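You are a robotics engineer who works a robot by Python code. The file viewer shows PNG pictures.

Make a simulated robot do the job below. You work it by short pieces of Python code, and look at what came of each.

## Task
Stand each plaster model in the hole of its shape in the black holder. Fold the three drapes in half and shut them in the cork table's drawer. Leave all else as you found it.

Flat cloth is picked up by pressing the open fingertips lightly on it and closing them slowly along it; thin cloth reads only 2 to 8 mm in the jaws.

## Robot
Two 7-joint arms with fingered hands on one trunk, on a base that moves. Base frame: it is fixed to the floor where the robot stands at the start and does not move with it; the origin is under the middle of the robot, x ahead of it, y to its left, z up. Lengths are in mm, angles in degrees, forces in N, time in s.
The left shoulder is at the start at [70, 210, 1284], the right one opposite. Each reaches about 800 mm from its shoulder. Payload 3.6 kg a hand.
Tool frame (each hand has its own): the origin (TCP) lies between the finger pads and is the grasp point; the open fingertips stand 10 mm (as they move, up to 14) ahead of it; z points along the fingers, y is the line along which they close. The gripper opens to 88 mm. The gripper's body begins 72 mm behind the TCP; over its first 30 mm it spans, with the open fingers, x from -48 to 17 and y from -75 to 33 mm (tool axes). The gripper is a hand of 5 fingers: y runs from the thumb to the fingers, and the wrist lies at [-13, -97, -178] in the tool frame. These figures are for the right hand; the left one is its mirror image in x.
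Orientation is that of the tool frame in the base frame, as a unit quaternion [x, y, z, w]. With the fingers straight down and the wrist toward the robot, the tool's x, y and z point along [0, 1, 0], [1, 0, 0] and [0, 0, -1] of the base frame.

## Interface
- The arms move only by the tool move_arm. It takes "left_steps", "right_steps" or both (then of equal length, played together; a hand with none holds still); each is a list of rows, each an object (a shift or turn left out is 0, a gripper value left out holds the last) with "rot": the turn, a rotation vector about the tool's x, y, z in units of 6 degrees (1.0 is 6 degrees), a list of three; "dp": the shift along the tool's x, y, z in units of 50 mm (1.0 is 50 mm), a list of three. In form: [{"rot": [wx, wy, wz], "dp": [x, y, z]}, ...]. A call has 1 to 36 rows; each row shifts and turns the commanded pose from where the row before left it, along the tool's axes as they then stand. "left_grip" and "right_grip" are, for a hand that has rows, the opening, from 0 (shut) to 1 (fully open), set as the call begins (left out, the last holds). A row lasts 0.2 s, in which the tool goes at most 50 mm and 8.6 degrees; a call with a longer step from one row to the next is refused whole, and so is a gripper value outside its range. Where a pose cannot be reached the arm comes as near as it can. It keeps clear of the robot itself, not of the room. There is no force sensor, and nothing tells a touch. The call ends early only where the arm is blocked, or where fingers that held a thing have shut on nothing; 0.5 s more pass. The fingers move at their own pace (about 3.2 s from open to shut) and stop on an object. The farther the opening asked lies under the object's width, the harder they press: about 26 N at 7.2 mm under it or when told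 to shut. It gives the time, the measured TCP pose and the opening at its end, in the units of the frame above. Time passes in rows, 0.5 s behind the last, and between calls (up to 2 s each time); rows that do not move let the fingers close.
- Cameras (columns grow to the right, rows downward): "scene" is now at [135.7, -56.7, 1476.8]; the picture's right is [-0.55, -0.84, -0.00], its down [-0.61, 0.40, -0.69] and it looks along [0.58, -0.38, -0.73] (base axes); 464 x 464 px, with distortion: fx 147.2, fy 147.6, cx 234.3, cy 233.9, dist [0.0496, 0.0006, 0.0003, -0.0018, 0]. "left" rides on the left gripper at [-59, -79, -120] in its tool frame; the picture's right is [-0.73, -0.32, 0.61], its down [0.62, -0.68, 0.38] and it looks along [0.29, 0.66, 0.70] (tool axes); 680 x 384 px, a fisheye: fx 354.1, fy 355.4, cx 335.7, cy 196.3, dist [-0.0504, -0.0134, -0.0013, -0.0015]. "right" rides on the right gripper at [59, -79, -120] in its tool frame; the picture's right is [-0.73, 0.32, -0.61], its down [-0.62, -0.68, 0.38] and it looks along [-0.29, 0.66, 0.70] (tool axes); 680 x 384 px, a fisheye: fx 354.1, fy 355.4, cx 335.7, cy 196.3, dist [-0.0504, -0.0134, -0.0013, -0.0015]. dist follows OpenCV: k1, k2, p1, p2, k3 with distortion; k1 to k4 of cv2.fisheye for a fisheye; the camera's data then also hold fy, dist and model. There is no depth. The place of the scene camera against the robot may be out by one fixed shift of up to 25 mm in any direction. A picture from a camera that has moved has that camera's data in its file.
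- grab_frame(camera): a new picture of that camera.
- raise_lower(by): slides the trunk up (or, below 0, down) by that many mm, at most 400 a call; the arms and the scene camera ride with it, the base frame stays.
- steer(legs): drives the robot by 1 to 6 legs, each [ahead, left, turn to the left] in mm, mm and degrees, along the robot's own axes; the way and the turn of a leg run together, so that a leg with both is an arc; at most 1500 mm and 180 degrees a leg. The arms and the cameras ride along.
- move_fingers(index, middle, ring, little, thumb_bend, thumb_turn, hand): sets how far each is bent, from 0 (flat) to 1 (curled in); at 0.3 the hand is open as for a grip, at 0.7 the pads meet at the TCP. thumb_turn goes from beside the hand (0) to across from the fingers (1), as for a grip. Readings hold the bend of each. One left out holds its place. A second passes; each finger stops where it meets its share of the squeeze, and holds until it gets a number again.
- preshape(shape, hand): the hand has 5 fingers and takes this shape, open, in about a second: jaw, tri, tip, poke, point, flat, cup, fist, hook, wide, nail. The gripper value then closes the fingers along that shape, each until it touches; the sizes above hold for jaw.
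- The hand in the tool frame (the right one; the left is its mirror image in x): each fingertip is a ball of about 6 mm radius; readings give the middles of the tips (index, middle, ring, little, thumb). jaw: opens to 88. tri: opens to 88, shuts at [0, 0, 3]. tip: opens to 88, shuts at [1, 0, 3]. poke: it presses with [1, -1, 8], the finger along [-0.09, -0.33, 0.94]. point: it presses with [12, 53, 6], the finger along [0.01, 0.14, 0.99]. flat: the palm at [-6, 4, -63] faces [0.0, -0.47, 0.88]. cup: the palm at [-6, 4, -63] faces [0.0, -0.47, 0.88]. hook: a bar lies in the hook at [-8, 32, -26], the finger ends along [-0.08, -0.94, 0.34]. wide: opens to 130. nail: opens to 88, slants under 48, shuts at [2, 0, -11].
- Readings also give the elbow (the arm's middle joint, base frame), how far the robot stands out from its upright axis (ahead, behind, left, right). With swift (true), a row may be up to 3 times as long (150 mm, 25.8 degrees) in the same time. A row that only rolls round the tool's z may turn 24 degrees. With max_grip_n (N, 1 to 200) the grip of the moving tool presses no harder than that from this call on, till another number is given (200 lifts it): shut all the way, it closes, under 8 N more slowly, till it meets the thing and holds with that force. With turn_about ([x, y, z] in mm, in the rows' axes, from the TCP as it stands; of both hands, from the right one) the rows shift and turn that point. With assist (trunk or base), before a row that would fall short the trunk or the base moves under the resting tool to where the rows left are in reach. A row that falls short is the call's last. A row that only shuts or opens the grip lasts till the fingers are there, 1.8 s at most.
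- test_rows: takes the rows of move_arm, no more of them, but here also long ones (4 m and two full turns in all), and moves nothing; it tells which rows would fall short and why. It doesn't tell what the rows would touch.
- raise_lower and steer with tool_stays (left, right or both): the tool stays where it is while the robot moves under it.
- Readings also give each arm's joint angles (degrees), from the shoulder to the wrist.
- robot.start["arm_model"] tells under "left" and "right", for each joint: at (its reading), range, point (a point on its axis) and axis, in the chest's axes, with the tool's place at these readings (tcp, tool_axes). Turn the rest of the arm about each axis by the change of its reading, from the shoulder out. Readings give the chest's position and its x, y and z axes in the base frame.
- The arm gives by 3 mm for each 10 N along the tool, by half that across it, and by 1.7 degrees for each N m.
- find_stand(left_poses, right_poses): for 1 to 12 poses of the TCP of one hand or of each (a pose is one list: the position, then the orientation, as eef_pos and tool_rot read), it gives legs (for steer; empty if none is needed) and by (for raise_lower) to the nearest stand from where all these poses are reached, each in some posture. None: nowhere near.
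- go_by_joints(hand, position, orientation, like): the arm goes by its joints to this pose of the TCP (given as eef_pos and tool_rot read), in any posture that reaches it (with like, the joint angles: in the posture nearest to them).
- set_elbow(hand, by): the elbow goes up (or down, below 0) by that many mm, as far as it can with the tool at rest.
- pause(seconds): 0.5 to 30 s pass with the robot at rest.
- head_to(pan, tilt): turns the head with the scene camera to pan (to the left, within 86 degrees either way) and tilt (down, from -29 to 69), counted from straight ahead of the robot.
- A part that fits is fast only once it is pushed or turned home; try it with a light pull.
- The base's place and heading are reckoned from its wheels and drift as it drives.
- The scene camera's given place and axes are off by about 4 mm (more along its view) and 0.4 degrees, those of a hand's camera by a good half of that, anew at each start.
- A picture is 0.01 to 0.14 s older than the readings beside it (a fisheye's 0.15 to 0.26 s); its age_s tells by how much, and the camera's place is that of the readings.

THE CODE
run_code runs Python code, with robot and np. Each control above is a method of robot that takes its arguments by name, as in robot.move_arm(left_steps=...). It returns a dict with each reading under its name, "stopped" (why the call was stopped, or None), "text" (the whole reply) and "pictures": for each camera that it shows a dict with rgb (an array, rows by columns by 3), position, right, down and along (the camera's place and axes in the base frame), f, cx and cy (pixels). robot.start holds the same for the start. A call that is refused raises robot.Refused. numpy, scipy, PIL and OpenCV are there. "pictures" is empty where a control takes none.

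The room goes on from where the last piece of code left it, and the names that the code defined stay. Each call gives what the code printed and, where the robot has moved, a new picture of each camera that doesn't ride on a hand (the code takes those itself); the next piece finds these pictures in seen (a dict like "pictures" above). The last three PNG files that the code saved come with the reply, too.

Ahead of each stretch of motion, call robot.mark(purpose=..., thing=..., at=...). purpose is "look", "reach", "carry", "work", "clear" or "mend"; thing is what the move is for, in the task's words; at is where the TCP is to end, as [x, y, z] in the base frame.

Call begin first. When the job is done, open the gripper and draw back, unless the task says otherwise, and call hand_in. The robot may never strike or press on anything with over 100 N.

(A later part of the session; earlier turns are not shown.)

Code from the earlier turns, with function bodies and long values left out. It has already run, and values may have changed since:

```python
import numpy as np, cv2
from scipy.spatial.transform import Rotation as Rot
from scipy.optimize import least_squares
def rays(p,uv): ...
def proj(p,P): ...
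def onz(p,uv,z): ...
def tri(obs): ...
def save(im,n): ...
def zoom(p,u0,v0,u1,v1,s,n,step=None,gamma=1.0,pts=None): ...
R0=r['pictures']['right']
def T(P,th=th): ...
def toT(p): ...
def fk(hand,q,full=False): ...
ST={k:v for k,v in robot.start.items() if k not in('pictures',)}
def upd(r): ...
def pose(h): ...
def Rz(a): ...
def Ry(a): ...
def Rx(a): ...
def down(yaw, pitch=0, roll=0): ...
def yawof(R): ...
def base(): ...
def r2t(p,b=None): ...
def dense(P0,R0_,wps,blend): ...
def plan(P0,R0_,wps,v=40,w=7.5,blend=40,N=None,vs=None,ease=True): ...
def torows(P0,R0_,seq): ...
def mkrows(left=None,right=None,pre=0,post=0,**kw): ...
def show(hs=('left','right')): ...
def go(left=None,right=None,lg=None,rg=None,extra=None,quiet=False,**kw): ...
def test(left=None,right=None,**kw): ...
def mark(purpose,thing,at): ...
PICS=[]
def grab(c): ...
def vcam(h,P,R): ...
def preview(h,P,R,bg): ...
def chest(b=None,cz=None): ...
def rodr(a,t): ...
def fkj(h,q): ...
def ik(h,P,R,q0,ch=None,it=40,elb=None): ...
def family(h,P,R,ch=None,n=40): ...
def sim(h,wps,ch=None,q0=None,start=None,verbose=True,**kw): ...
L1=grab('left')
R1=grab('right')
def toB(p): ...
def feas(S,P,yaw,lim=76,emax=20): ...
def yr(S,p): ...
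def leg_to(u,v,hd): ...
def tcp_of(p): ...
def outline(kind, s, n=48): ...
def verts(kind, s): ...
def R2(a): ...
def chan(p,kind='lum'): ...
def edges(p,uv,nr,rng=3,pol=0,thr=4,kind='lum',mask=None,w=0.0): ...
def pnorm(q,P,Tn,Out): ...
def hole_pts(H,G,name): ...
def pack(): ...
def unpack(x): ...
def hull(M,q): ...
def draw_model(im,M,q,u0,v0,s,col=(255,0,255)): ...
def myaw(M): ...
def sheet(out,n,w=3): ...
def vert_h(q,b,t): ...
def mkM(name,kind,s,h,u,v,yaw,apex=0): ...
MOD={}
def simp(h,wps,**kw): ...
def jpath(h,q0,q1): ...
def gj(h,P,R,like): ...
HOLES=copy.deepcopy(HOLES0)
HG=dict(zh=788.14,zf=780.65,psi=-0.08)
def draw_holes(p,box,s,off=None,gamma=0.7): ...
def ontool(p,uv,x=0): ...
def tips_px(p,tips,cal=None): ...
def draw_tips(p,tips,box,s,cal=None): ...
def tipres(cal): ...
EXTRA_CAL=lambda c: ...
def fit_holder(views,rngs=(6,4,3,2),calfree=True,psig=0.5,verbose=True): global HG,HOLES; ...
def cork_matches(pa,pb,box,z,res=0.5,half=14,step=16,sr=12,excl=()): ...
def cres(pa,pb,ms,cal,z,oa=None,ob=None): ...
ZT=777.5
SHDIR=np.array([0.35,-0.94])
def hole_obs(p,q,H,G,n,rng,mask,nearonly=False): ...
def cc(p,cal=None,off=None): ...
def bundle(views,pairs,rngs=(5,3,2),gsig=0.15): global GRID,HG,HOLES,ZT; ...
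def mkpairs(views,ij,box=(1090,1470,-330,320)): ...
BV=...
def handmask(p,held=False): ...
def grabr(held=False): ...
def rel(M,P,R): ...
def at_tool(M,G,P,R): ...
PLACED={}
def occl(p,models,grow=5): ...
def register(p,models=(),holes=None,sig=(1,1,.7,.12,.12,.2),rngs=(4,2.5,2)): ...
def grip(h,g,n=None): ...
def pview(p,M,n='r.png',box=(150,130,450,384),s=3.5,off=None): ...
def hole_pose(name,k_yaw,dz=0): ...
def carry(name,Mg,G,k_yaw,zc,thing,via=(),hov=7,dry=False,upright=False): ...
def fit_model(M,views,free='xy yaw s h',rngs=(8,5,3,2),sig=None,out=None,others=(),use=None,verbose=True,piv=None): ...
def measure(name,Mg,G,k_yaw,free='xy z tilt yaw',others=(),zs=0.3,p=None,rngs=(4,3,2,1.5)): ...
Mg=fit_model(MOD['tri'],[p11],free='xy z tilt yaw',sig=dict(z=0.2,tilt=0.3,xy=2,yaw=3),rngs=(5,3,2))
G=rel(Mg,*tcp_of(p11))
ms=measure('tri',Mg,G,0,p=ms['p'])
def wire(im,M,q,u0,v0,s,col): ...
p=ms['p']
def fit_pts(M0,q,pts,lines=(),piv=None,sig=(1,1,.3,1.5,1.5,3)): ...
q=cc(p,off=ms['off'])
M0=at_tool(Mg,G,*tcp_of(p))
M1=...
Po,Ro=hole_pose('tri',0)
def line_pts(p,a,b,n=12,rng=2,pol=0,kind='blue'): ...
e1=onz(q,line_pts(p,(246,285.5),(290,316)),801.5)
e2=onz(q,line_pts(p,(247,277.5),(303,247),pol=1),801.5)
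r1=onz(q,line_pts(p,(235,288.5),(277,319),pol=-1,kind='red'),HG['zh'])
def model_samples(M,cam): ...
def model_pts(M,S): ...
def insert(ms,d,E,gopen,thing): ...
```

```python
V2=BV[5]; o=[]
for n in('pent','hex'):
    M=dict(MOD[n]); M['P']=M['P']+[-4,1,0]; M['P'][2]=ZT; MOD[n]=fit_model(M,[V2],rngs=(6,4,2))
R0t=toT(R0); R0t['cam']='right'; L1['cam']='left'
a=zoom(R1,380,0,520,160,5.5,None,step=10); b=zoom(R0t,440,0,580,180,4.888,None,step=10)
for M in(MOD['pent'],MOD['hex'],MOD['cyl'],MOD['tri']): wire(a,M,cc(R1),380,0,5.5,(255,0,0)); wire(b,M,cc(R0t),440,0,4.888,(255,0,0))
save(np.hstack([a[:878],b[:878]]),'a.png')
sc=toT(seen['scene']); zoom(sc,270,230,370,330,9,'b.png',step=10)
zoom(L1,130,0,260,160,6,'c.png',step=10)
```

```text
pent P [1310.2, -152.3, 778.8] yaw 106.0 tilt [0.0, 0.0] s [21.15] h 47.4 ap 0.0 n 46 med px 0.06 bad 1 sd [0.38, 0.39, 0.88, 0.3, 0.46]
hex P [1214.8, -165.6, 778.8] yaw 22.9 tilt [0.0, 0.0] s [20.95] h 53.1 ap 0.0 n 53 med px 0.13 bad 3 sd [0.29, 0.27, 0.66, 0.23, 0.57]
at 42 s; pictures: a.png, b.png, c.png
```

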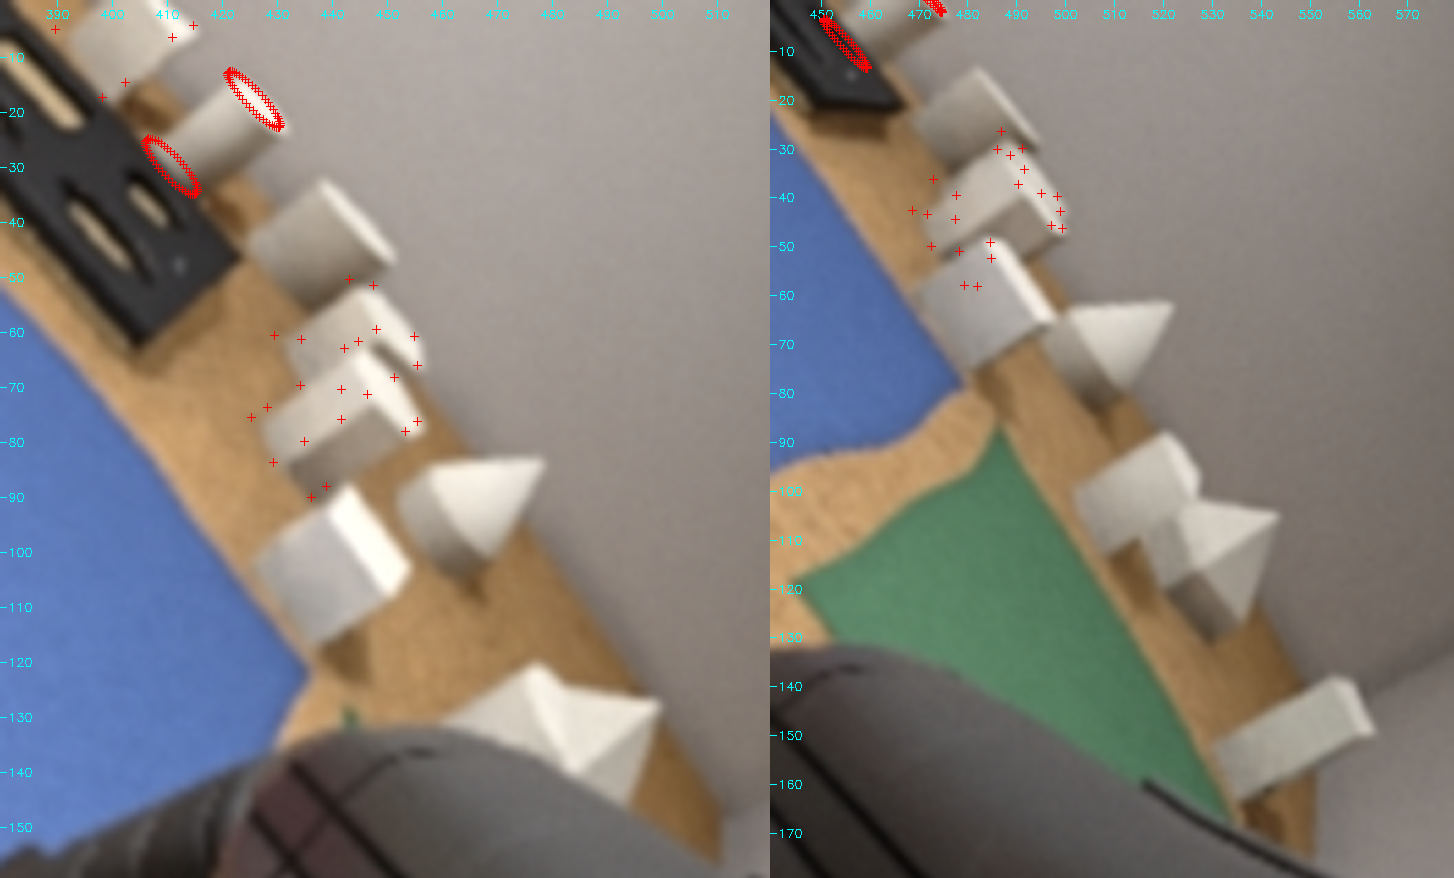

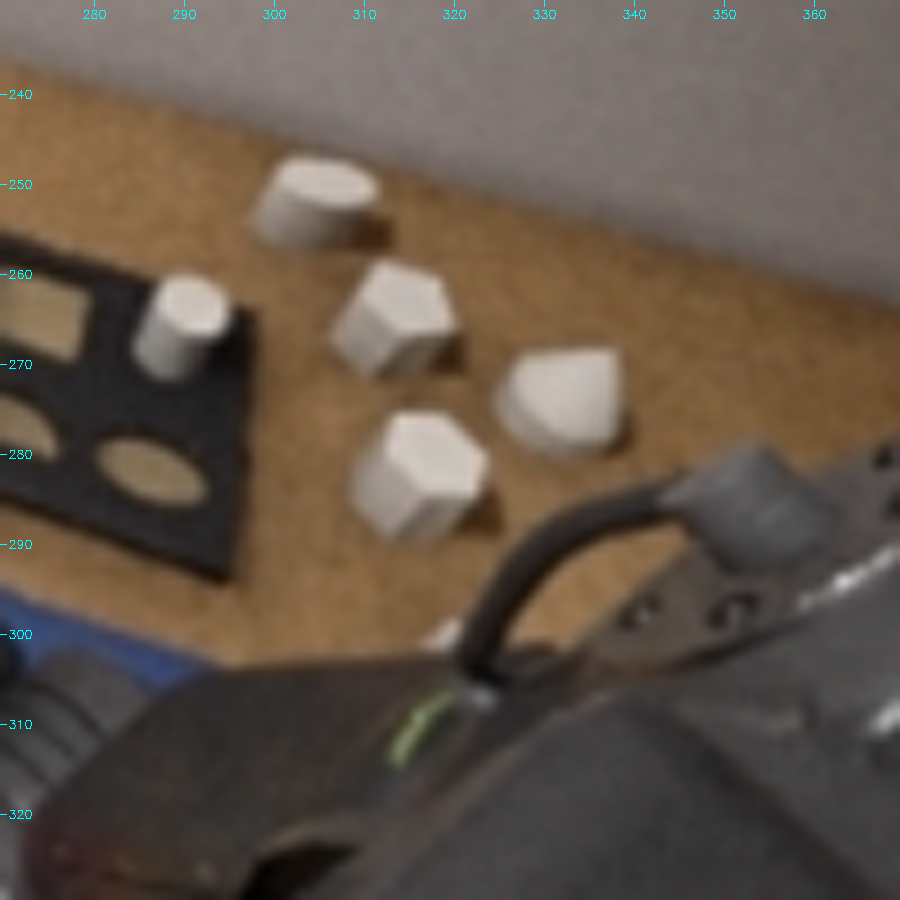

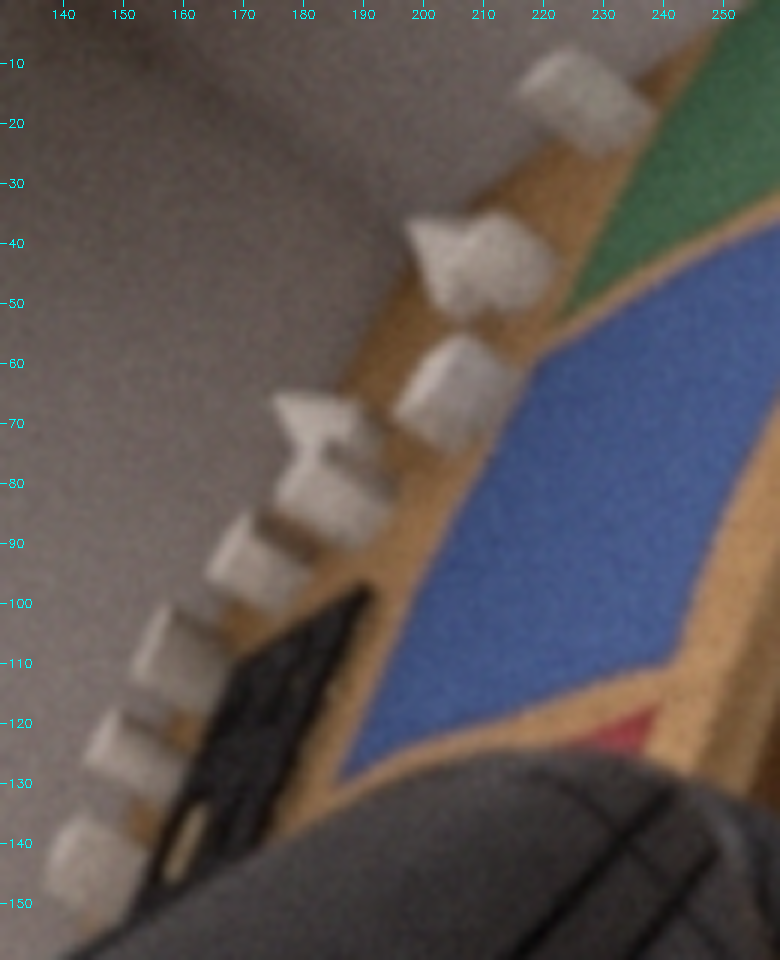

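```python
a,b,c=cc(R0t),cc(R1),cc(L1)
print('cone',tri([(a,(522,61)),(b,(478.5,83)),(c,(175,65.5))]))
print('pyr',tri([(a,(543.5,105)),(b,(500,128)),(c,(197,36))]))
print('J top',tri([(a,(558.5,144)),(c,(220,11))]))
print('H top',tri([(a,(523.5,95)),(c,(208,39))]))
print('cube',vert_h(b,(435.5,118),(450,107)),onz(b,[(450,107),(439,93),(443,87.5),(454.5,103)],ZT+40))
print('hex check',tri([(b,(450,70)),(c,(179,78))]), 'cyl top',tri([(b,(426,17)),(c,(146.5,121))]))
```

```text
cone (array([1291.7, -244.2,  853.6]), [1.1, 1.0, 1.4])
pyr (array([1225.9, -351.1,  849.4]), [1.8, 1.2, 2.1])
J top (array([1132.4, -421.7,  849.5]), [2.7, 1.7])
H top (array([1133.7, -299.1,  833.8]), [2.3, 1.5])
cube (array([1093.3, -217.3,  778.8]), np.float64(41.404659383530316)) [[1097.5 -215.7  818.8]
 [1097.1 -179.4  818.8]
 [1138.2 -180.8  818.8]
 [1135.4 -221.5  818.8]]
hex check (array([1206.3, -166.3,  839.7]), [1.5, 1.1]) cyl top (array([1327.5,  -33.7,  848.5]), [1.4, 1.1])
at 42 s; pictures: none, as the robot has not moved
```

```python
P,R=pose('right')
for y0,y1 in((87,90),(-3,0),(-3,90)):
    W=[(P+[0,0,38],R,10),([1117,-198,865],down(y0),12),([1117,-198,806],down(y0),0),([1117,-198,850],down(y0),15),([1246,253,850],down(y1),15),([1246,253,815],down(y1))]
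    simp('right',W); r=robot.test_rows(**mkrows(right=W,v=50,w=8.5,ease=False)); print(r['text'].split('right fingertips')[0])
```

```text
[1176.  254.  860.] yaw    0 err 0.0 q [ 13. -11.   9.  93. -39. -77.  45.] elb [880.  32. 996.] margin j6 4
   [1117 -198  865] yaw   87 err 0.1 q [-66.  26.  49. 104. 100. -61. -86.] elb [ 863. -359. 1159.] margin j1 0
   [1117 -198  806] yaw   87 err 0.0 q [-59.  26.  42.  94.  98. -58. -92.] elb [ 874. -342. 1127.] margin j1 4
   [1117 -198  850] yaw   87 err 0.0 q [-64.  26.  47. 102.  99. -60. -87.] elb [ 866. -355. 1151.] margin j1 2
   [1246  253  850] yaw   90 err 0.1 q [ 22.  36. -16.  71.  62. -58. -41.] elb [1083.  -76. 1061.] margin j1 3
   [1246  253  815] yaw   90 err 0.0 q [ 23.  33. -17.  64.  63. -54. -46.] elb [1076.  -64. 1055.] margin j6 27
every row is in reach

   [1176.  254.  860.] yaw    0 err 0.0 q [ 13. -11.   9.  93. -39. -77.  45.] elb [880.  32. 996.] margin j6 4
   [1117 -198  865] yaw   -3 err 0.0 q [-54.  -3.  48. 129.  20. -51.  27.] elb [ 739. -276. 1089.] margin j6 3
   [1117 -198  806] yaw   -3 err 0.0 q [-50.  -4.  44. 118.  16. -43.  25.] elb [ 745. -259. 1069.] margin j1 14
   [1117 -198  850] yaw   -3 err 0.0 q [-53.  -3.  47. 126.  19. -49.  26.] elb [ 740. -272. 1084.] margin j1 13
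   [1246  253  850] yaw    0 err 0.0 q [ 20.  -3.  13.  81. -33. -73.  45.] elb [ 939.   38. 1006.] margin j6 5
   [1246  253  815] yaw    0 err 0.0 q [ 20.  -3.  13.  74. -34. -67.  49.] elb [ 941.   35. 1006.] margin j6 14
every row is in reach

   [1176.  254.  860.] yaw    0 err 0.0 q [ 13. -11.   9.  93. -39. -77.  45.] elb [880.  32. 996.] margin j6 4
   [1117 -198  865] yaw   -3 err 0.0 q [-54.  -3.  48. 129.  20. -51.  27.] elb [ 739. -276. 1089.] margin j6 3
   [1117 -198  806] yaw   -3 err 0.0 q [-50.  -4.  44. 118.  16. -43.  25.] elb [ 745. -259. 1069.] margin j1 14
   [1117 -198  850] yaw   -3 err 0.0 q [-53.  -3.  47. 126.  19. -49.  26.] elb [ 740. -272. 1084.] margin j1 13
   [1246  253  850] yaw   90 err 0.1 q [ 22.  36. -16.  71.  62. -58. -41.] elb [1084.  -76. 1061.] margin j1 13
   [1246  253  815] yaw   90 err 0.0 q [ 23.  33. -17.  64.  63. -54. -46.] elb [1076.  -64. 1055.] margin j6 27
every row is in reach
at 42 s; pictures: scene
```

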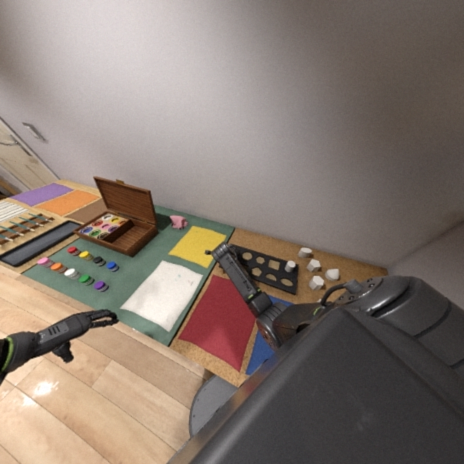

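```python
mark('reach','cube plaster model',[1117,-198,806])
go(right=[(P+[0,0,40],R,12),([1117,-198,866],down(-3),10),([1117,-198,850],down(-3))],vs=[25,42,16],rg=0.68,post=3)
p12=grabr(); o=[]
M=fit_model(mkM('cube','sq',[20],41,1117,-198,-3),[p12],free='xy yaw',rngs=(16,10,6),verbose=False)
MOD['cube']=M=fit_model(M,[p12],out=o,rngs=(5,3,2))
fit_model(MOD['hex'],[p12],out=o,rngs=(5,3,2))
sheet(o,'a.png'); zoom(p12,0,0,680,384,2,'r.png'); show(['right'])
```

```text
right err [-0.7 -0.5 -1.9] ang 0.28 grip 60.3 t 47.0
cube P [1117.3, -196.6, 778.8] yaw -2.6 tilt [0.0, 0.0] s [19.96] h 39.3 ap 0.0 n 83 med px 0.15 bad 0 sd [0.18, 0.16, 0.26, 0.09, 0.39]
hex P [1214.8, -166.0, 778.8] yaw 23.6 tilt [0.0, 0.0] s [20.92] h 53.0 ap 0.0 n 75 med px 0.11 bad 2 sd [0.32, 0.11, 0.45, 0.1, 0.27]
right [1116.3 -198.5  848.1] yaw -3.3 z [-0.002, 0.001, -1.0] grip 60.3 elbow [ 776.5 -329.3 1134. ] q [-64.4, 8.6, 37.3, 126.2, 10.4, -44.5, 49.4]
t 47.0 base [660.8 -17.9  55.3] chest z 1284.5 out [480.0, 270.0, 540.0, 540.0]
at 47 s; pictures: scene, a.png, r.png
```

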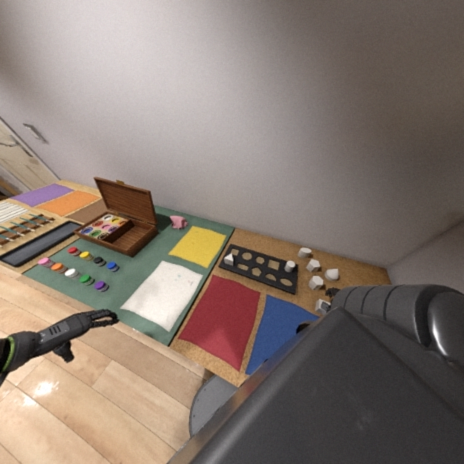

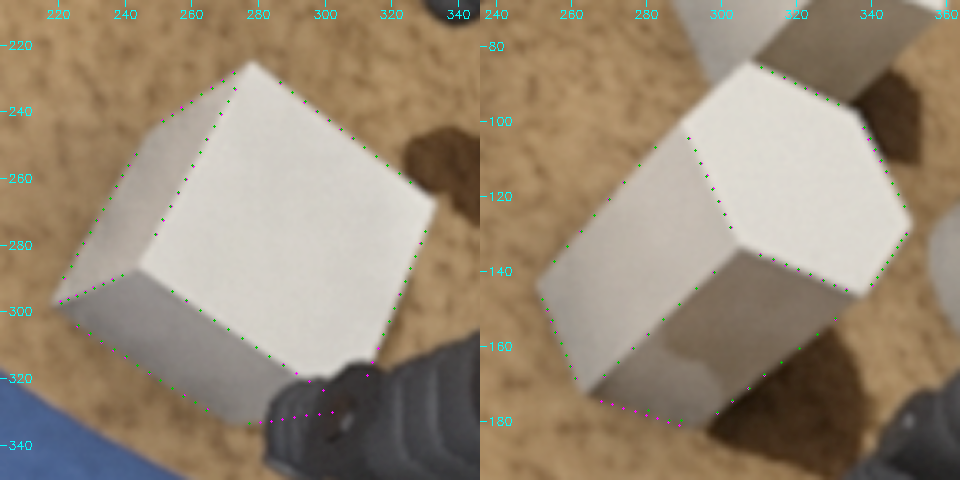

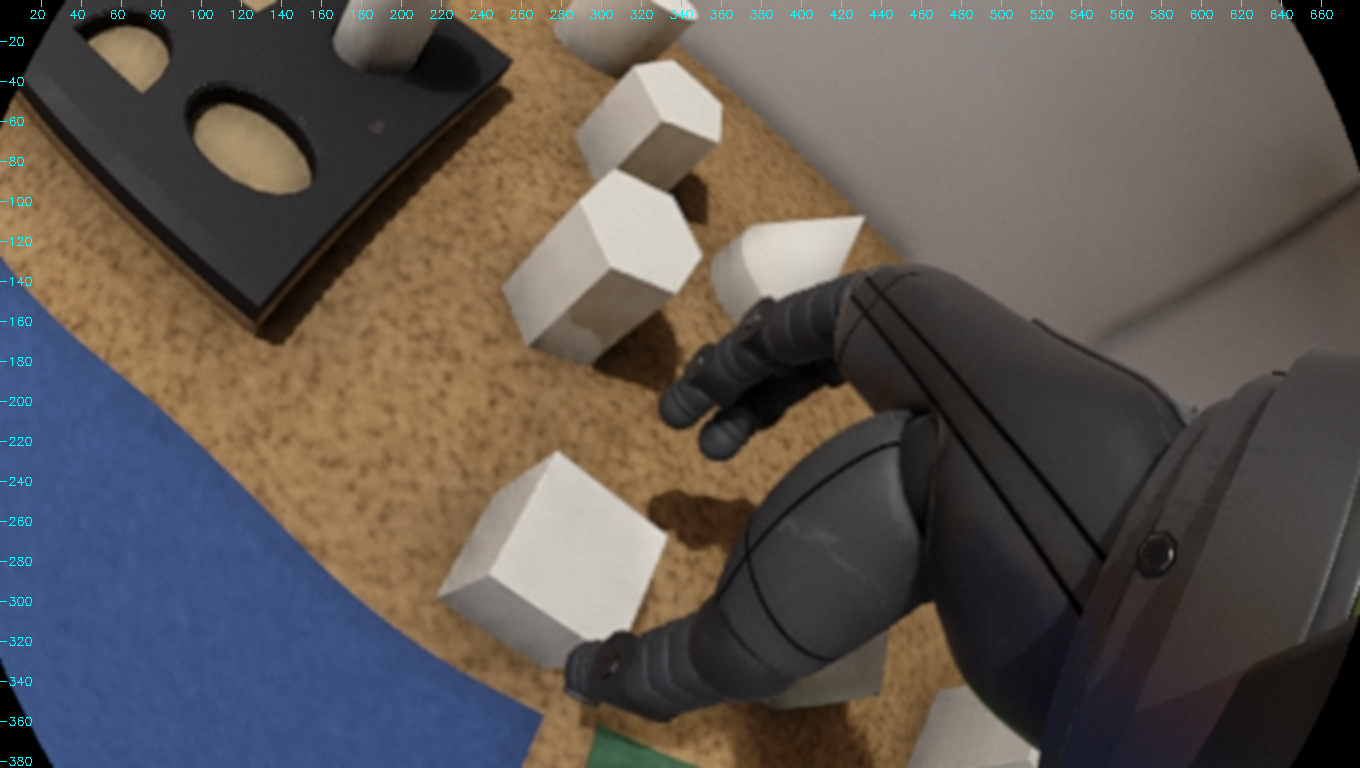

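```python
def take(M,yw,depth=14,dy=0,dx=0,zabs=None,n=10):
    Rg=down(yw); Pg=M['P']+[0,0,M['h']-depth]+Rg@np.array([dx,dy,0])
    if zabs: Pg[2]=zabs
    P,R=pose('right'); ztop=M['P'][2]+M['h']+14
    W=[(Pg,Rg)]
    if P[2]>ztop+3 and (np.linalg.norm(P[:2]-Pg[:2])>2.5 or abs(yawof(R)-yw)>3): W=[([Pg[0],Pg[1],ztop],Rg,5)]+W
    go(right=W,v=17); grip('right',0,n)
    p=grabr(True); o=[]
    Mg=fit_model(M,[p],free='xy z tilt yaw',sig=dict(z=0.3,tilt=0.5,xy=2,yaw=3),out=o,rngs=(6,4,3,2)); G=rel(Mg,*tcp_of(p)); print('in hand',G[0]); sheet(o,'a.png')
    return Mg,G,p
Mg,G,pg=take(M,myaw(M),13)
assert 28<ST['right_grip_width']<42 and abs(G[0][0])<3
carry('cube',Mg,G,90,848,'cube plaster model',dry=True)
```

```text
right err [-0.1  0.6  0.2] ang 0.14 grip 60.3 t 48.3
right width 33.6 tips [[7.2, 20.9, 2.7], [-7.6, 22.4, 2.8], [-0.5, -25.9, 3.4]] t 50.3
cube P [1117.1, -196.8, 778.9] yaw -2.2 tilt [0.0, 0.3] s [19.96] h 39.3 ap 0.0 n 62 med px 0.26 bad 0 sd [0.21, 0.14, 0.25, 0.19, 0.24, 0.26]
in hand [-0.8 -0.7 26.2]
   [1117. -196.  874.] yaw   -3 err 0.0 q [-65.   7.  41. 130.  15. -49.  45.] elb [ 769. -329. 1135.] margin j1 1
   [1246.  254.  874.] yaw   90 err 0.1 q [ 27.  45. -30.  75.  70. -53. -33.] elb [1112.  -93. 1094.] margin j1 2
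   [1246.  254.  828.] yaw   90 err 0.0 q [ 27.  40. -30.  66.  71. -48. -41.] elb [1100.  -78. 1080.] margin j6 30
rows 17
every row is in reach
right fingertips at the last pose, as now bent (base frame): [[1256.0, -164.0, 826.0], [1269.0, -168.0, 826.0], [1273.0, -199.0, 881.0], [1281.0, -203.0, 885.0], [1247.0, -210.0, 826.0]]
at 50 s; pictures: scene, a.png
```

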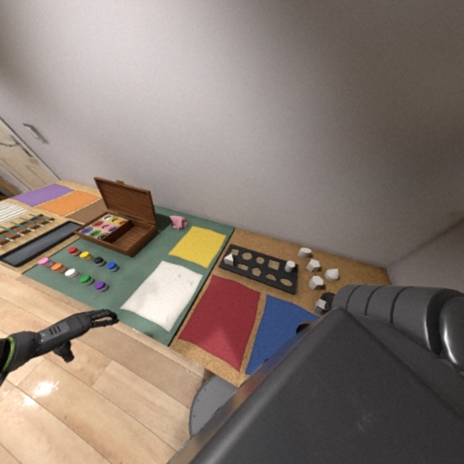

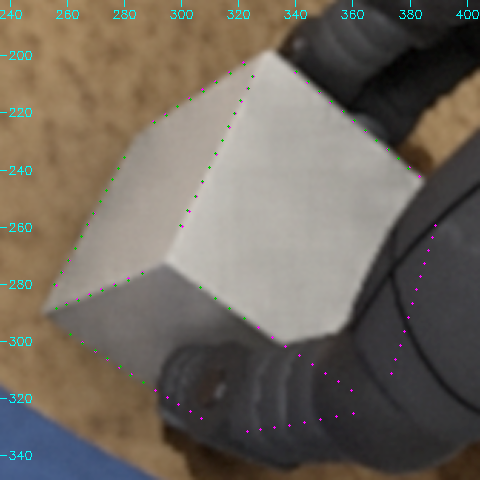

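```python
def foot(ms):
    M=ms['M']; m=fit_model(M,[dict(p=ms['p'],off=ms['off'])],free='xy yaw',sig=dict(xy=1.5,yaw=3),use=('bot',),rngs=(3,2,1.5),verbose=False)
    Po,Ro=hole_pose(ms['name'],ms['k_yaw']); print('foot only: to go',np.round((Po-m['P'])[:2],2).tolist(),'turn %.2f'%(Rot.from_matrix(Ro@m['R'].T).as_rotvec(degrees=True)[2]))
carry('cube',Mg,G,90,845,'cube plaster model')
ms=measure('cube',Mg,G,90); foot(ms); show(['right'])
```

```text
right err [-2.7  0.7  1.5] ang 0.24 grip 33.3 t 55.8
register [1.44, 2.05, 0.18, 0.0, -0.0, 0.05] n {'cone': 5} rms 0.25
cube P [1244.4, 254.5, 803.3] yaw 91.2 tilt [0.0, 0.6] s [19.96] h 39.3 ap 0.0 n 61 med px 0.09 bad 0 sd [0.1, 0.17, 0.25, 0.26, 0.18, 0.22]
slip [0.36, -0.41, 0.08] to go [1.85, -1.09, -15.67] turn [0.58, -0.03, -0.72]
foot only: to go [1.87, -1.07] turn -0.83
right [1242.8  254.8  829.4] yaw 90.2 z [0.002, -0.002, -1.0] grip 33.3 elbow [1091.   -79.6 1066. ] q [23.3, 37.9, -23.1, 69.3, 65.6, -52.2, -40.0]
t 55.8 base [660.8 -17.9  55.3] chest z 1283.7 out [600.0, 270.0, 540.0, 460.0]
at 56 s; pictures: scene, r.png
```

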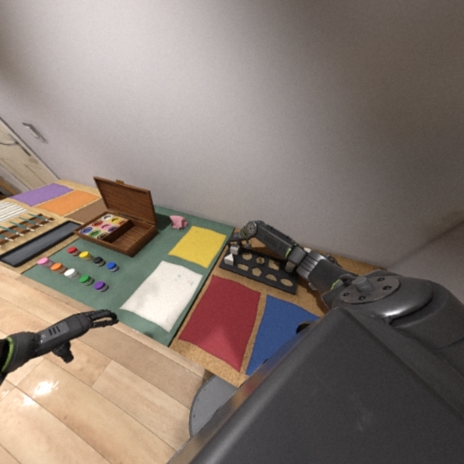

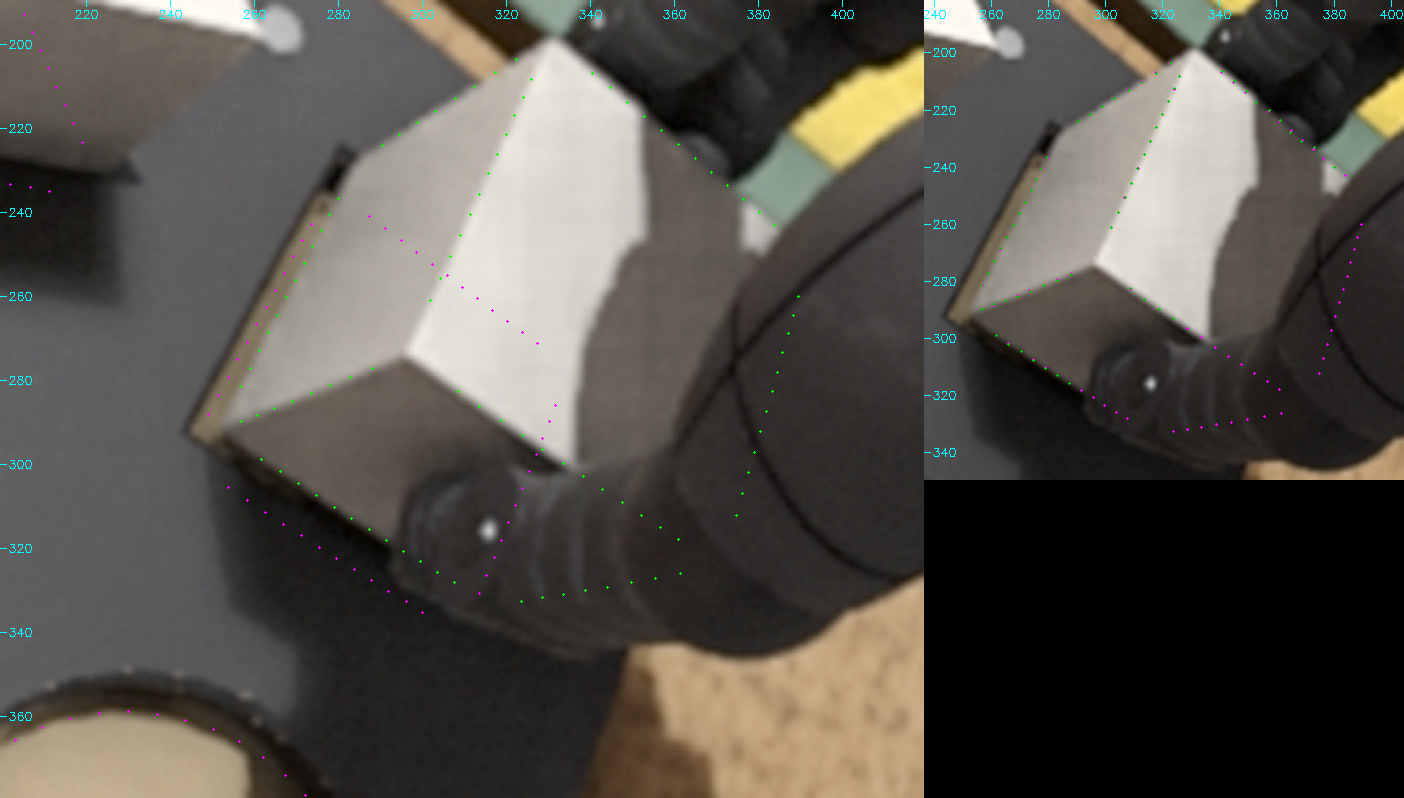

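```python
p=ms['p']; save(draw_holes(p,(0,100,400,384),3.6,gamma=0.6),'a.png')
```

```text
at 56 s; pictures: a.png
```

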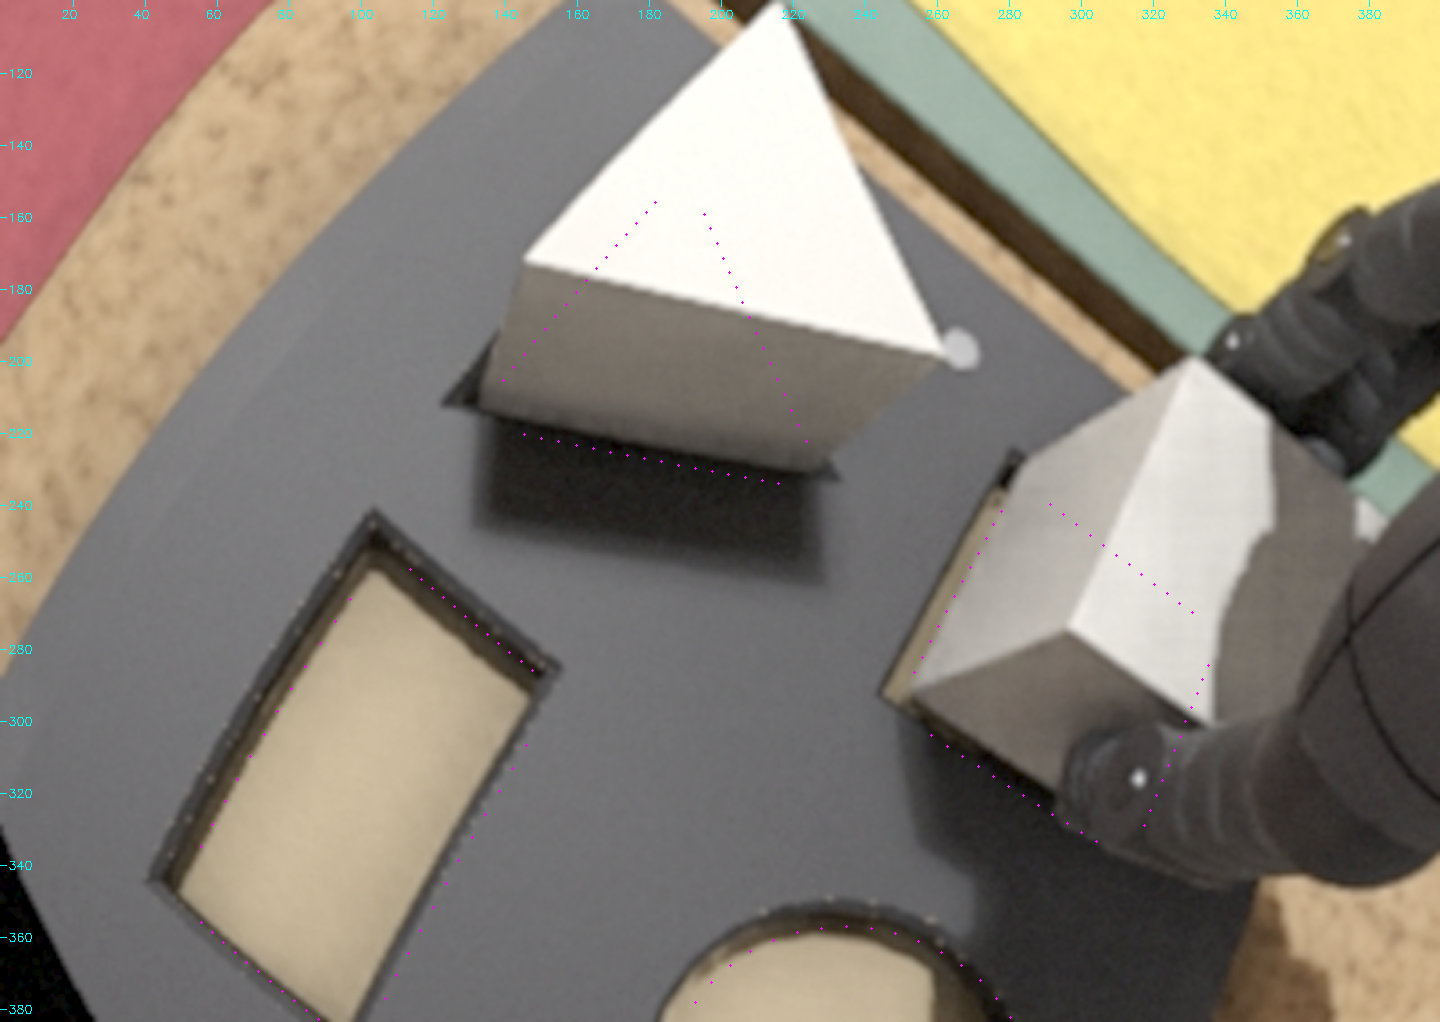

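```python
def hole_obs(p,q,H,G,n,rng,mask,nearonly=False):
    P,N=hole_pts(H,G,n); toc=q['position'][:2]-P; f=(N*toc).sum(1)/(q['position'][2]-G['zh'])
    far=f<0; z=np.where(far,G['zf'],G['zh']); N3=np.c_[N,0*z]
    a,nr=pnorm(q,np.c_[P,z],np.c_[-N[:,1],N[:,0],0*z],N3)
    m,ok=edges(p,a,nr,rng,-1,8,'red',mask)
    lit=(N@SHDIR)>0.1
    ok&=(f>0.0)|(far&lit&(not nearonly))
    k,u,v,s=H[n]; vv=(verts(k,s)@R2(G['psi']).T+[u,v])
    for zz,sel in((G['zh'],far),(G['zf'],~far)):
        c=proj(q,np.c_[vv,np.full(len(vv),zz)]).astype(np.float32)
        for j in np.where(sel&ok)[0]:
            if cv2.pointPolygonTest(c,(float(a[j,0]),float(a[j,1])),True)<-0.3: ok[j]=False
    return (np.where(ok)[0],far[ok],m[ok],nr[ok]) if ok.sum()>3 else None
def register(p,models=(),holes=None,sig=(1.5,1.5,.7,.12,.12,.2),rngs=(8,4,2.5,2),y0=None):
    y=np.zeros(6) if y0 is None else np.array(y0,float); holes=[n for n in (holes or HOLES) if n not in PLACED]
    mask=handmask(p)|occl(p,list(PLACED.values()),5)|occl(p,list(models),2)
    for rng in rngs:
        q=cc(p,off=y); obs=[(n,hole_obs(p,q,HOLES,HG,n,rng,mask)) for n in holes]; obs=[(n,*o) for n,o in obs if o]
        if not obs: print('register: nothing'); return y,mask
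        c=max(.5,rng/3)
        def raw(y):
            q=cc(p,off=y); return np.concatenate([((proj(q,np.c_[hole_pts(HOLES,HG,n)[0][idx],np.where(far,HG['zf'],HG['zh'])])-m)*nr).sum(1) for n,idx,far,m,nr in obs])
        def res(y):
            r=raw(y); return np.r_[np.sign(r)*c*np.sqrt(np.log1p((r/c)**2))/.7,y/np.array(sig)]
        so=least_squares(res,y); y=so.x
    sd=np.sqrt(np.diag(np.linalg.inv(so.jac.T@so.jac)))
    print('register',np.round(y,2).tolist(),'n',{o[0]:len(o[1]) for o in obs},'rms %.2f'%np.std(raw(y)),'sd',np.round(sd[:3],2).tolist())
    return y,mask
register(p,[at_tool(Mg,G,*tcp_of(p))]); print(tcp_of(p)[0],ST['chest axes'],ST['chest position'])
upd(robot.pause(seconds=0.5)); print(pose('right')[0],ST['chest axes'],ST['chest position'])
ms=measure('cube',Mg,G,90); foot(ms)
```

```text
register [2.32, -0.1, 0.16, 0.0, -0.01, -0.05] n {'cube': 11, 'rect': 23} rms 0.09 sd [0.19, 0.27, 0.58]
[1241.9  253.7  829.2] [[0.8171, 0.5765, -0.0024], [-0.5765, 0.8171, 0.0], [0.002, 0.0013, 1.0]] [618.1, -239.6, 1283.7]
[1242.9  254.6  829.4] [[0.8171, 0.5765, -0.0024], [-0.5765, 0.8171, 0.0001], [0.002, 0.0013, 1.0]] [618.1, -239.6, 1283.7]
register [1.26, -0.91, 0.04, -0.01, -0.0, 0.01] n {'rect': 23} rms 0.08 sd [0.26, 0.28, 0.7]
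cube P [1244.0, 251.2, 803.2] yaw 90.6 tilt [-0.1, 0.5] s [19.96] h 39.3 ap 0.0 n 61 med px 0.12 bad 1 sd [0.1, 0.17, 0.25, 0.26, 0.18, 0.22]
slip [0.01, -0.54, 0.12] to go [2.26, 2.21, -15.52] turn [0.49, 0.1, -0.15]
foot only: to go [2.35, 2.23] turn -0.09
at 56 s; pictures: scene, r.png
```

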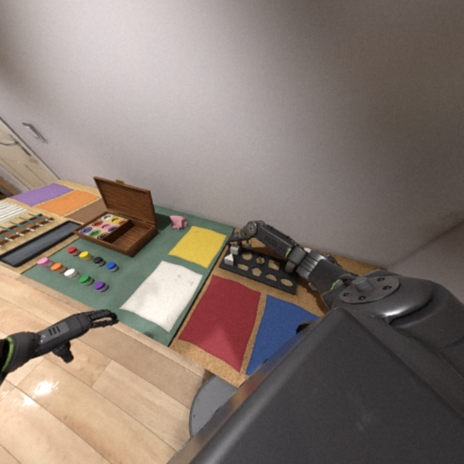

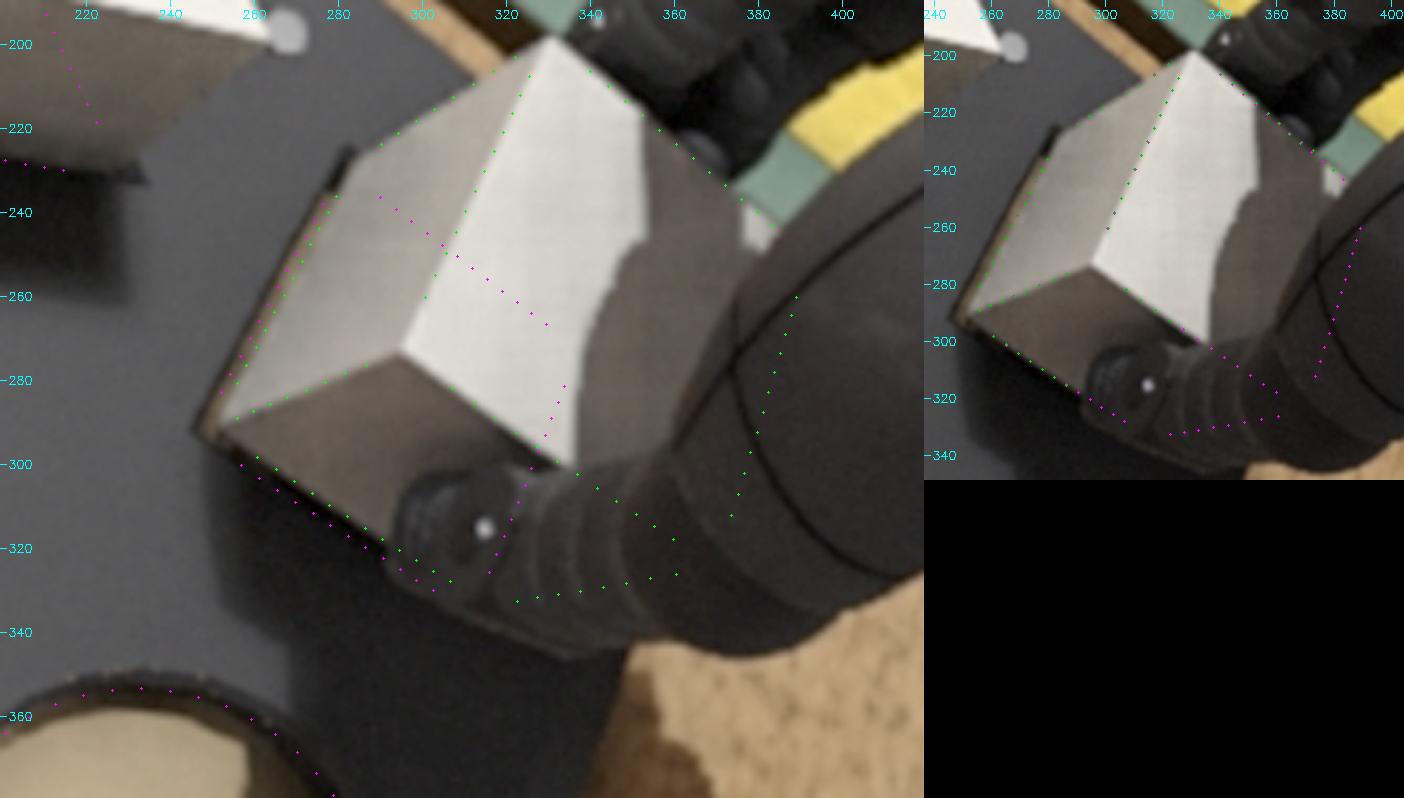

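```python
p=ms['p']; print(tcp_of(p)[0])
im=draw_holes(p,(235,215,315,325),9,off=ms['off'],gamma=0.5); im2=draw_holes(p,(40,235,165,384),6.644,off=ms['off'],gamma=0.6)
save(np.hstack([im[:988],im2[:988]]),'a.png')
q=cc(p,off=ms['off'])
r1=onz(q,line_pts(p,(249,285),(275,239),pol=1,kind='red',rng=2.5),HG['zh']); print(r1[:,0]-HOLES['cube'][1])
```

```text
[1242.   253.5  829.2]
[-20.9 -20.9 -20.9 -20.8 -20.9 -21.1 -21.1 -21.3 -21.3 -21.2 -21.1]
at 56 s; pictures: a.png
```

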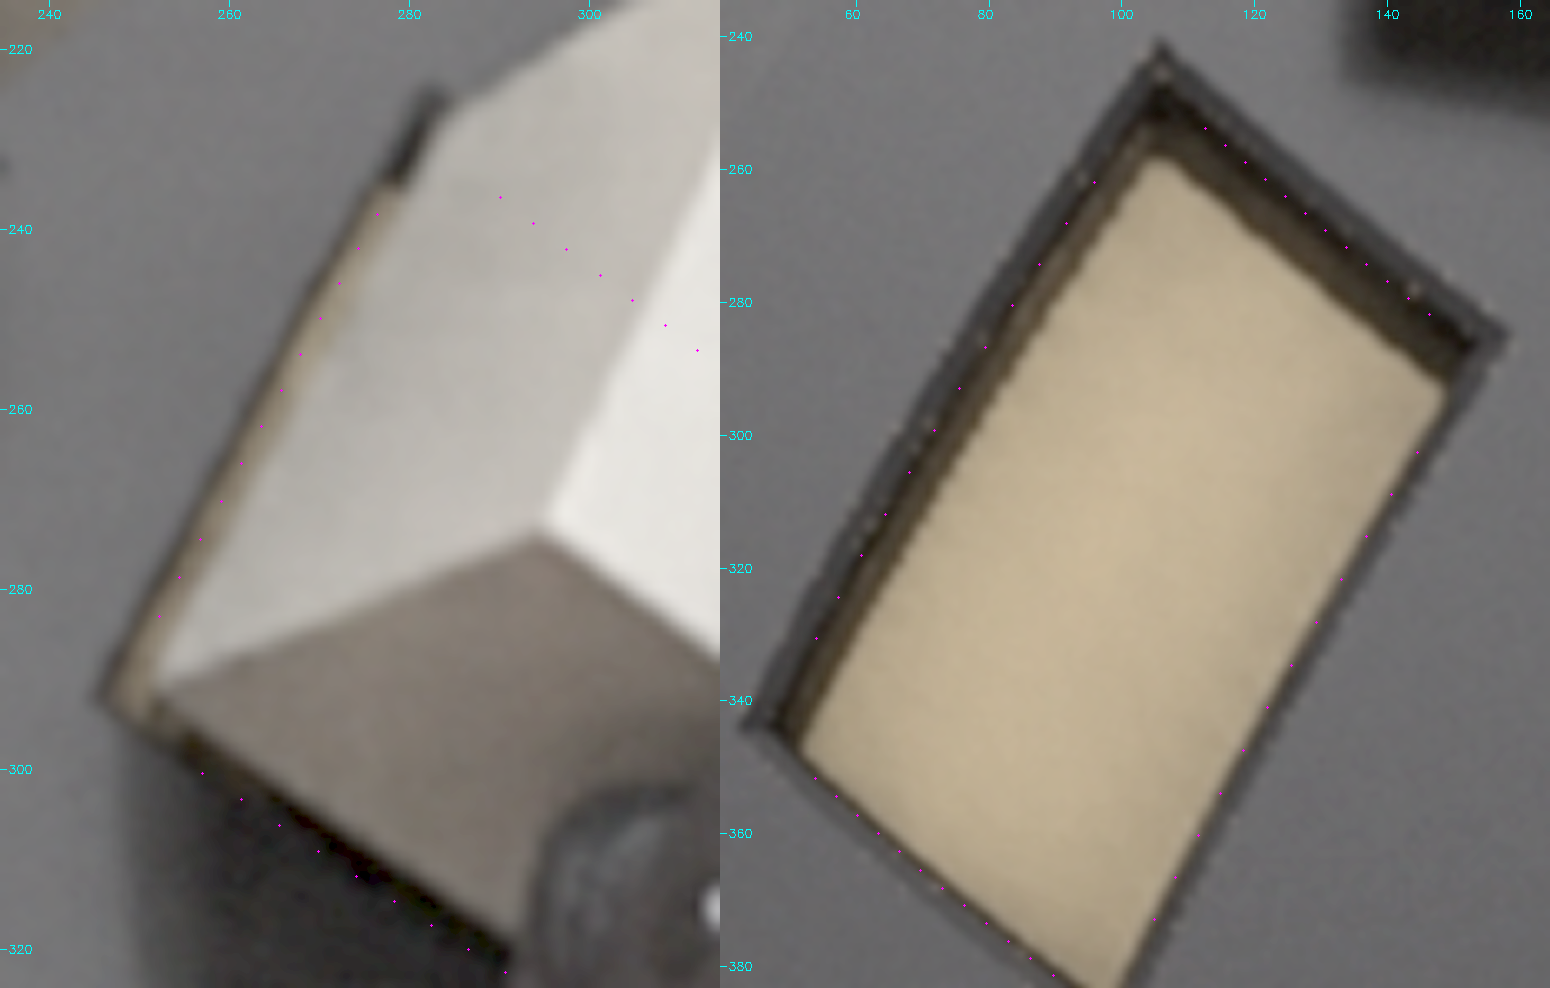

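```python
D=np.array([np.r_[pp['tcp'][1].T@(pp['position']-pp['tcp'][0])] for pp in PICS if pp['cam']=='right']); print(D.mean(0),D.std(0))
insert(ms,ms['d'],[0,0,ms['E'][2]],0.60,'cube plaster model')
```

```text
[  58.1  -79.5 -120.5] [0.3 0.6 0.1]
stopped None err [-0.2 -0.3  0. ]
register [1.46, -1.06, 0.04, -0.0, -0.0, 0.02] n {'rect': 22} rms 0.07 sd [0.25, 0.28, 0.7]
cube P [1245.4, 251.8, 789.4] yaw 90.7 tilt [-0.0, 0.6] s [19.96] h 39.3 ap 0.0 n 42 med px 0.19 bad 10 sd [0.14]
right width 53.4 tips [[7.4, 32.8, 2.7], [-6.6, 32.6, 3.0], [-0.4, -32.3, 3.2]] t 59.6
register [1.35, -0.97, 0.04, -0.0, -0.0, 0.02] n {'rect': 22} rms 0.07 sd [0.25, 0.28, 0.7]
cube P [1246.2, 253.5, 787.3] yaw 90.5 tilt [0.0, 0.0] s [19.96] h 39.3 ap 0.0 n 41 med px 0.16 bad 1 sd [0.2, 0.36, 0.48, 0.26]
at 60 s; pictures: scene, r.png
```

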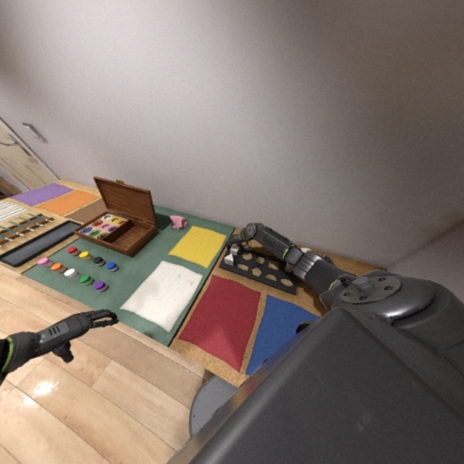

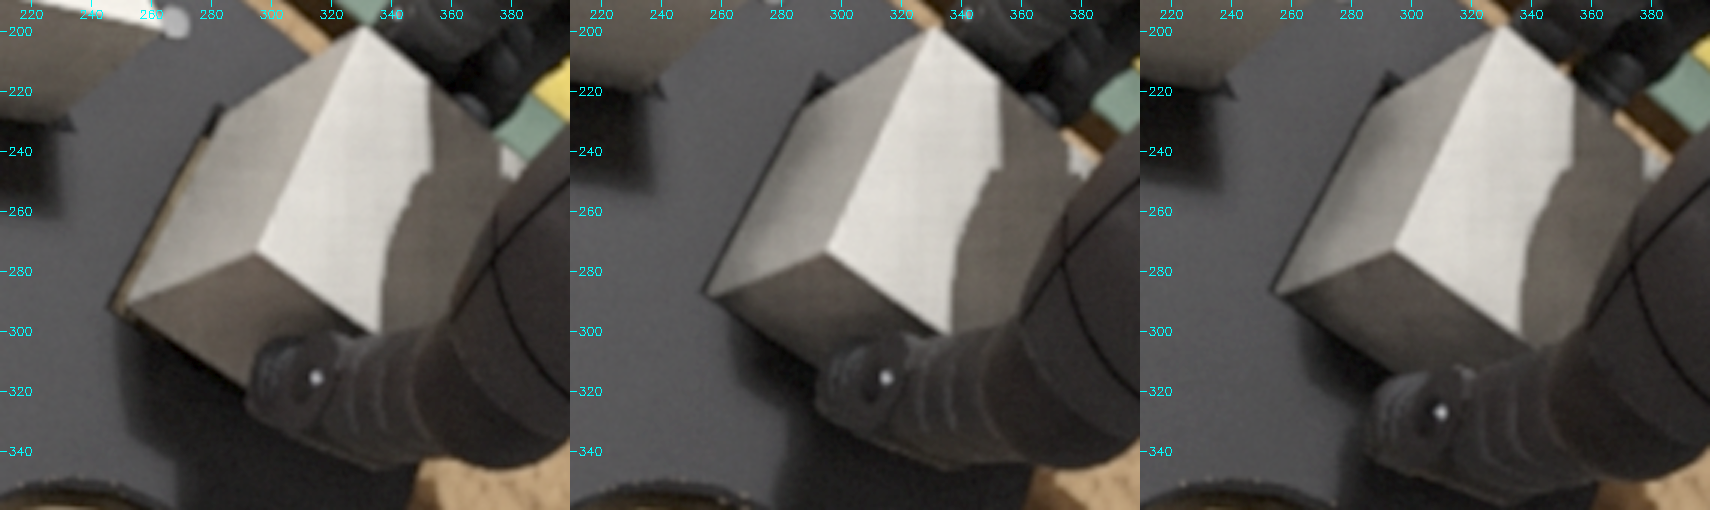

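```python
def insert(ms,d,E,gopen,thing):
    P,R=pose('right'); T0=tcp_of(ms['p']); c=ms['M']['P']-ms['off'][:3]+(P-T0[0]); Q=Rot.from_rotvec(E,degrees=True).as_matrix(); P2=c+Q@(P-c)+[d[0],d[1],0]; R2_=Q@R
    big=np.hypot(d[0],d[1])>1 or np.linalg.norm(E)>1
    seq=[(P2+[0,0,-1.5],R2_)]+([(P2+[0,0,-3],R2_)] if big else [])+[(P2+[0,0,z],R2_) for z in np.linspace(-3,d[2]-0.3,4)[1:]]
    r=upd(robot.move_arm(right_steps=torows(P,R,seq)+[{'dp':[0,0,0]}]*3))
    print('stopped',r['stopped'],'err',pose('right')[0]-seq[-1][0])
    p=grabr(True); G=rel(ms['M'],T0[0]+ms['off'][:3],T0[1]); M=at_tool(ms['M'],G,*tcp_of(p)); off,_=register(p,[M],y0=ms['off'],rngs=(4,2)); M['P']=M['P']+off[:3]
    M2=fit_model(M,[dict(p=p,off=off)],free='z',sig=dict(z=5),use=('top','crease','sil'),rngs=(8,5,3,2))
    ok=M2['P'][2]<HG['zf']+2.5
    ims=[zoom(ms['p'],210,170,400,360,3,None,gamma=.7),zoom(p,210,170,400,360,3,None,gamma=.7)]
    if ok:
        mark('clear',thing,pose('right')[0]+[0,0,45]); grip('right',gopen)
        p=grabr(True); Po,Ro=hole_pose(ms['name'],ms['k_yaw']); M=dict(M2); M['P']=np.array([Po[0],Po[1],HG['zf']]); M['R']=Ro; off,_=register(p,[M],y0=off,rngs=(4,2))
        M3=fit_model(M,[dict(p=p,off=off)],free='xy z yaw',sig=dict(z=3,xy=.7,yaw=2),use=('top','crease','sil'),rngs=(5,3,2)); PLACED[ms['name']]=M3
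        ims.append(zoom(p,210,170,400,360,3,None,gamma=.7))
    else: print('NOT SEATED')
    save(np.hstack(ims),'r.png'); return ok
def chk(W,h='right'):
    simp(h,W); r=robot.test_rows(**mkrows(**{h:W},v=50,w=8.5,ease=False)); print(r['text'].split(h+' fingertips')[0].strip())
P,R=pose('right')
W=[(P+[0,0,62],R,20),([1135,-420,880],down(-15))]
chk(W+[([1135,-420,832],down(-15)),([1135,-420,900],down(-15)),([1173,179,900],down(90))])
```

```text
[1245.  257.  875.] yaw   90 err 0.0 q [ 25.  41. -22.  75.  65. -57. -35.] elb [1101.  -86. 1079.] margin j6 24
   [1135 -420  880] yaw  -15 err 0.1 q [-66.   7.  65.  99.  57. -38.   8.] elb [ 769. -335. 1148.] margin j1 0
   [1135 -420  832] yaw  -15 err 0.0 q [-61.   8.  61.  91.  55. -33.   5.] elb [ 782. -326. 1125.] margin j1 3
   [1135 -420  900] yaw  -15 err 0.0 q [-66.   6.  69. 102.  57. -41.   8.] elb [ 764. -334. 1151.] margin j1 0
   [1173  179  900] yaw   90 err 0.1 q [ -1.  48.  -6. 106.  61. -59. -22.] elb [1070. -187. 1076.] margin j1 0
every row is in reach
at 60 s; pictures: scene
```

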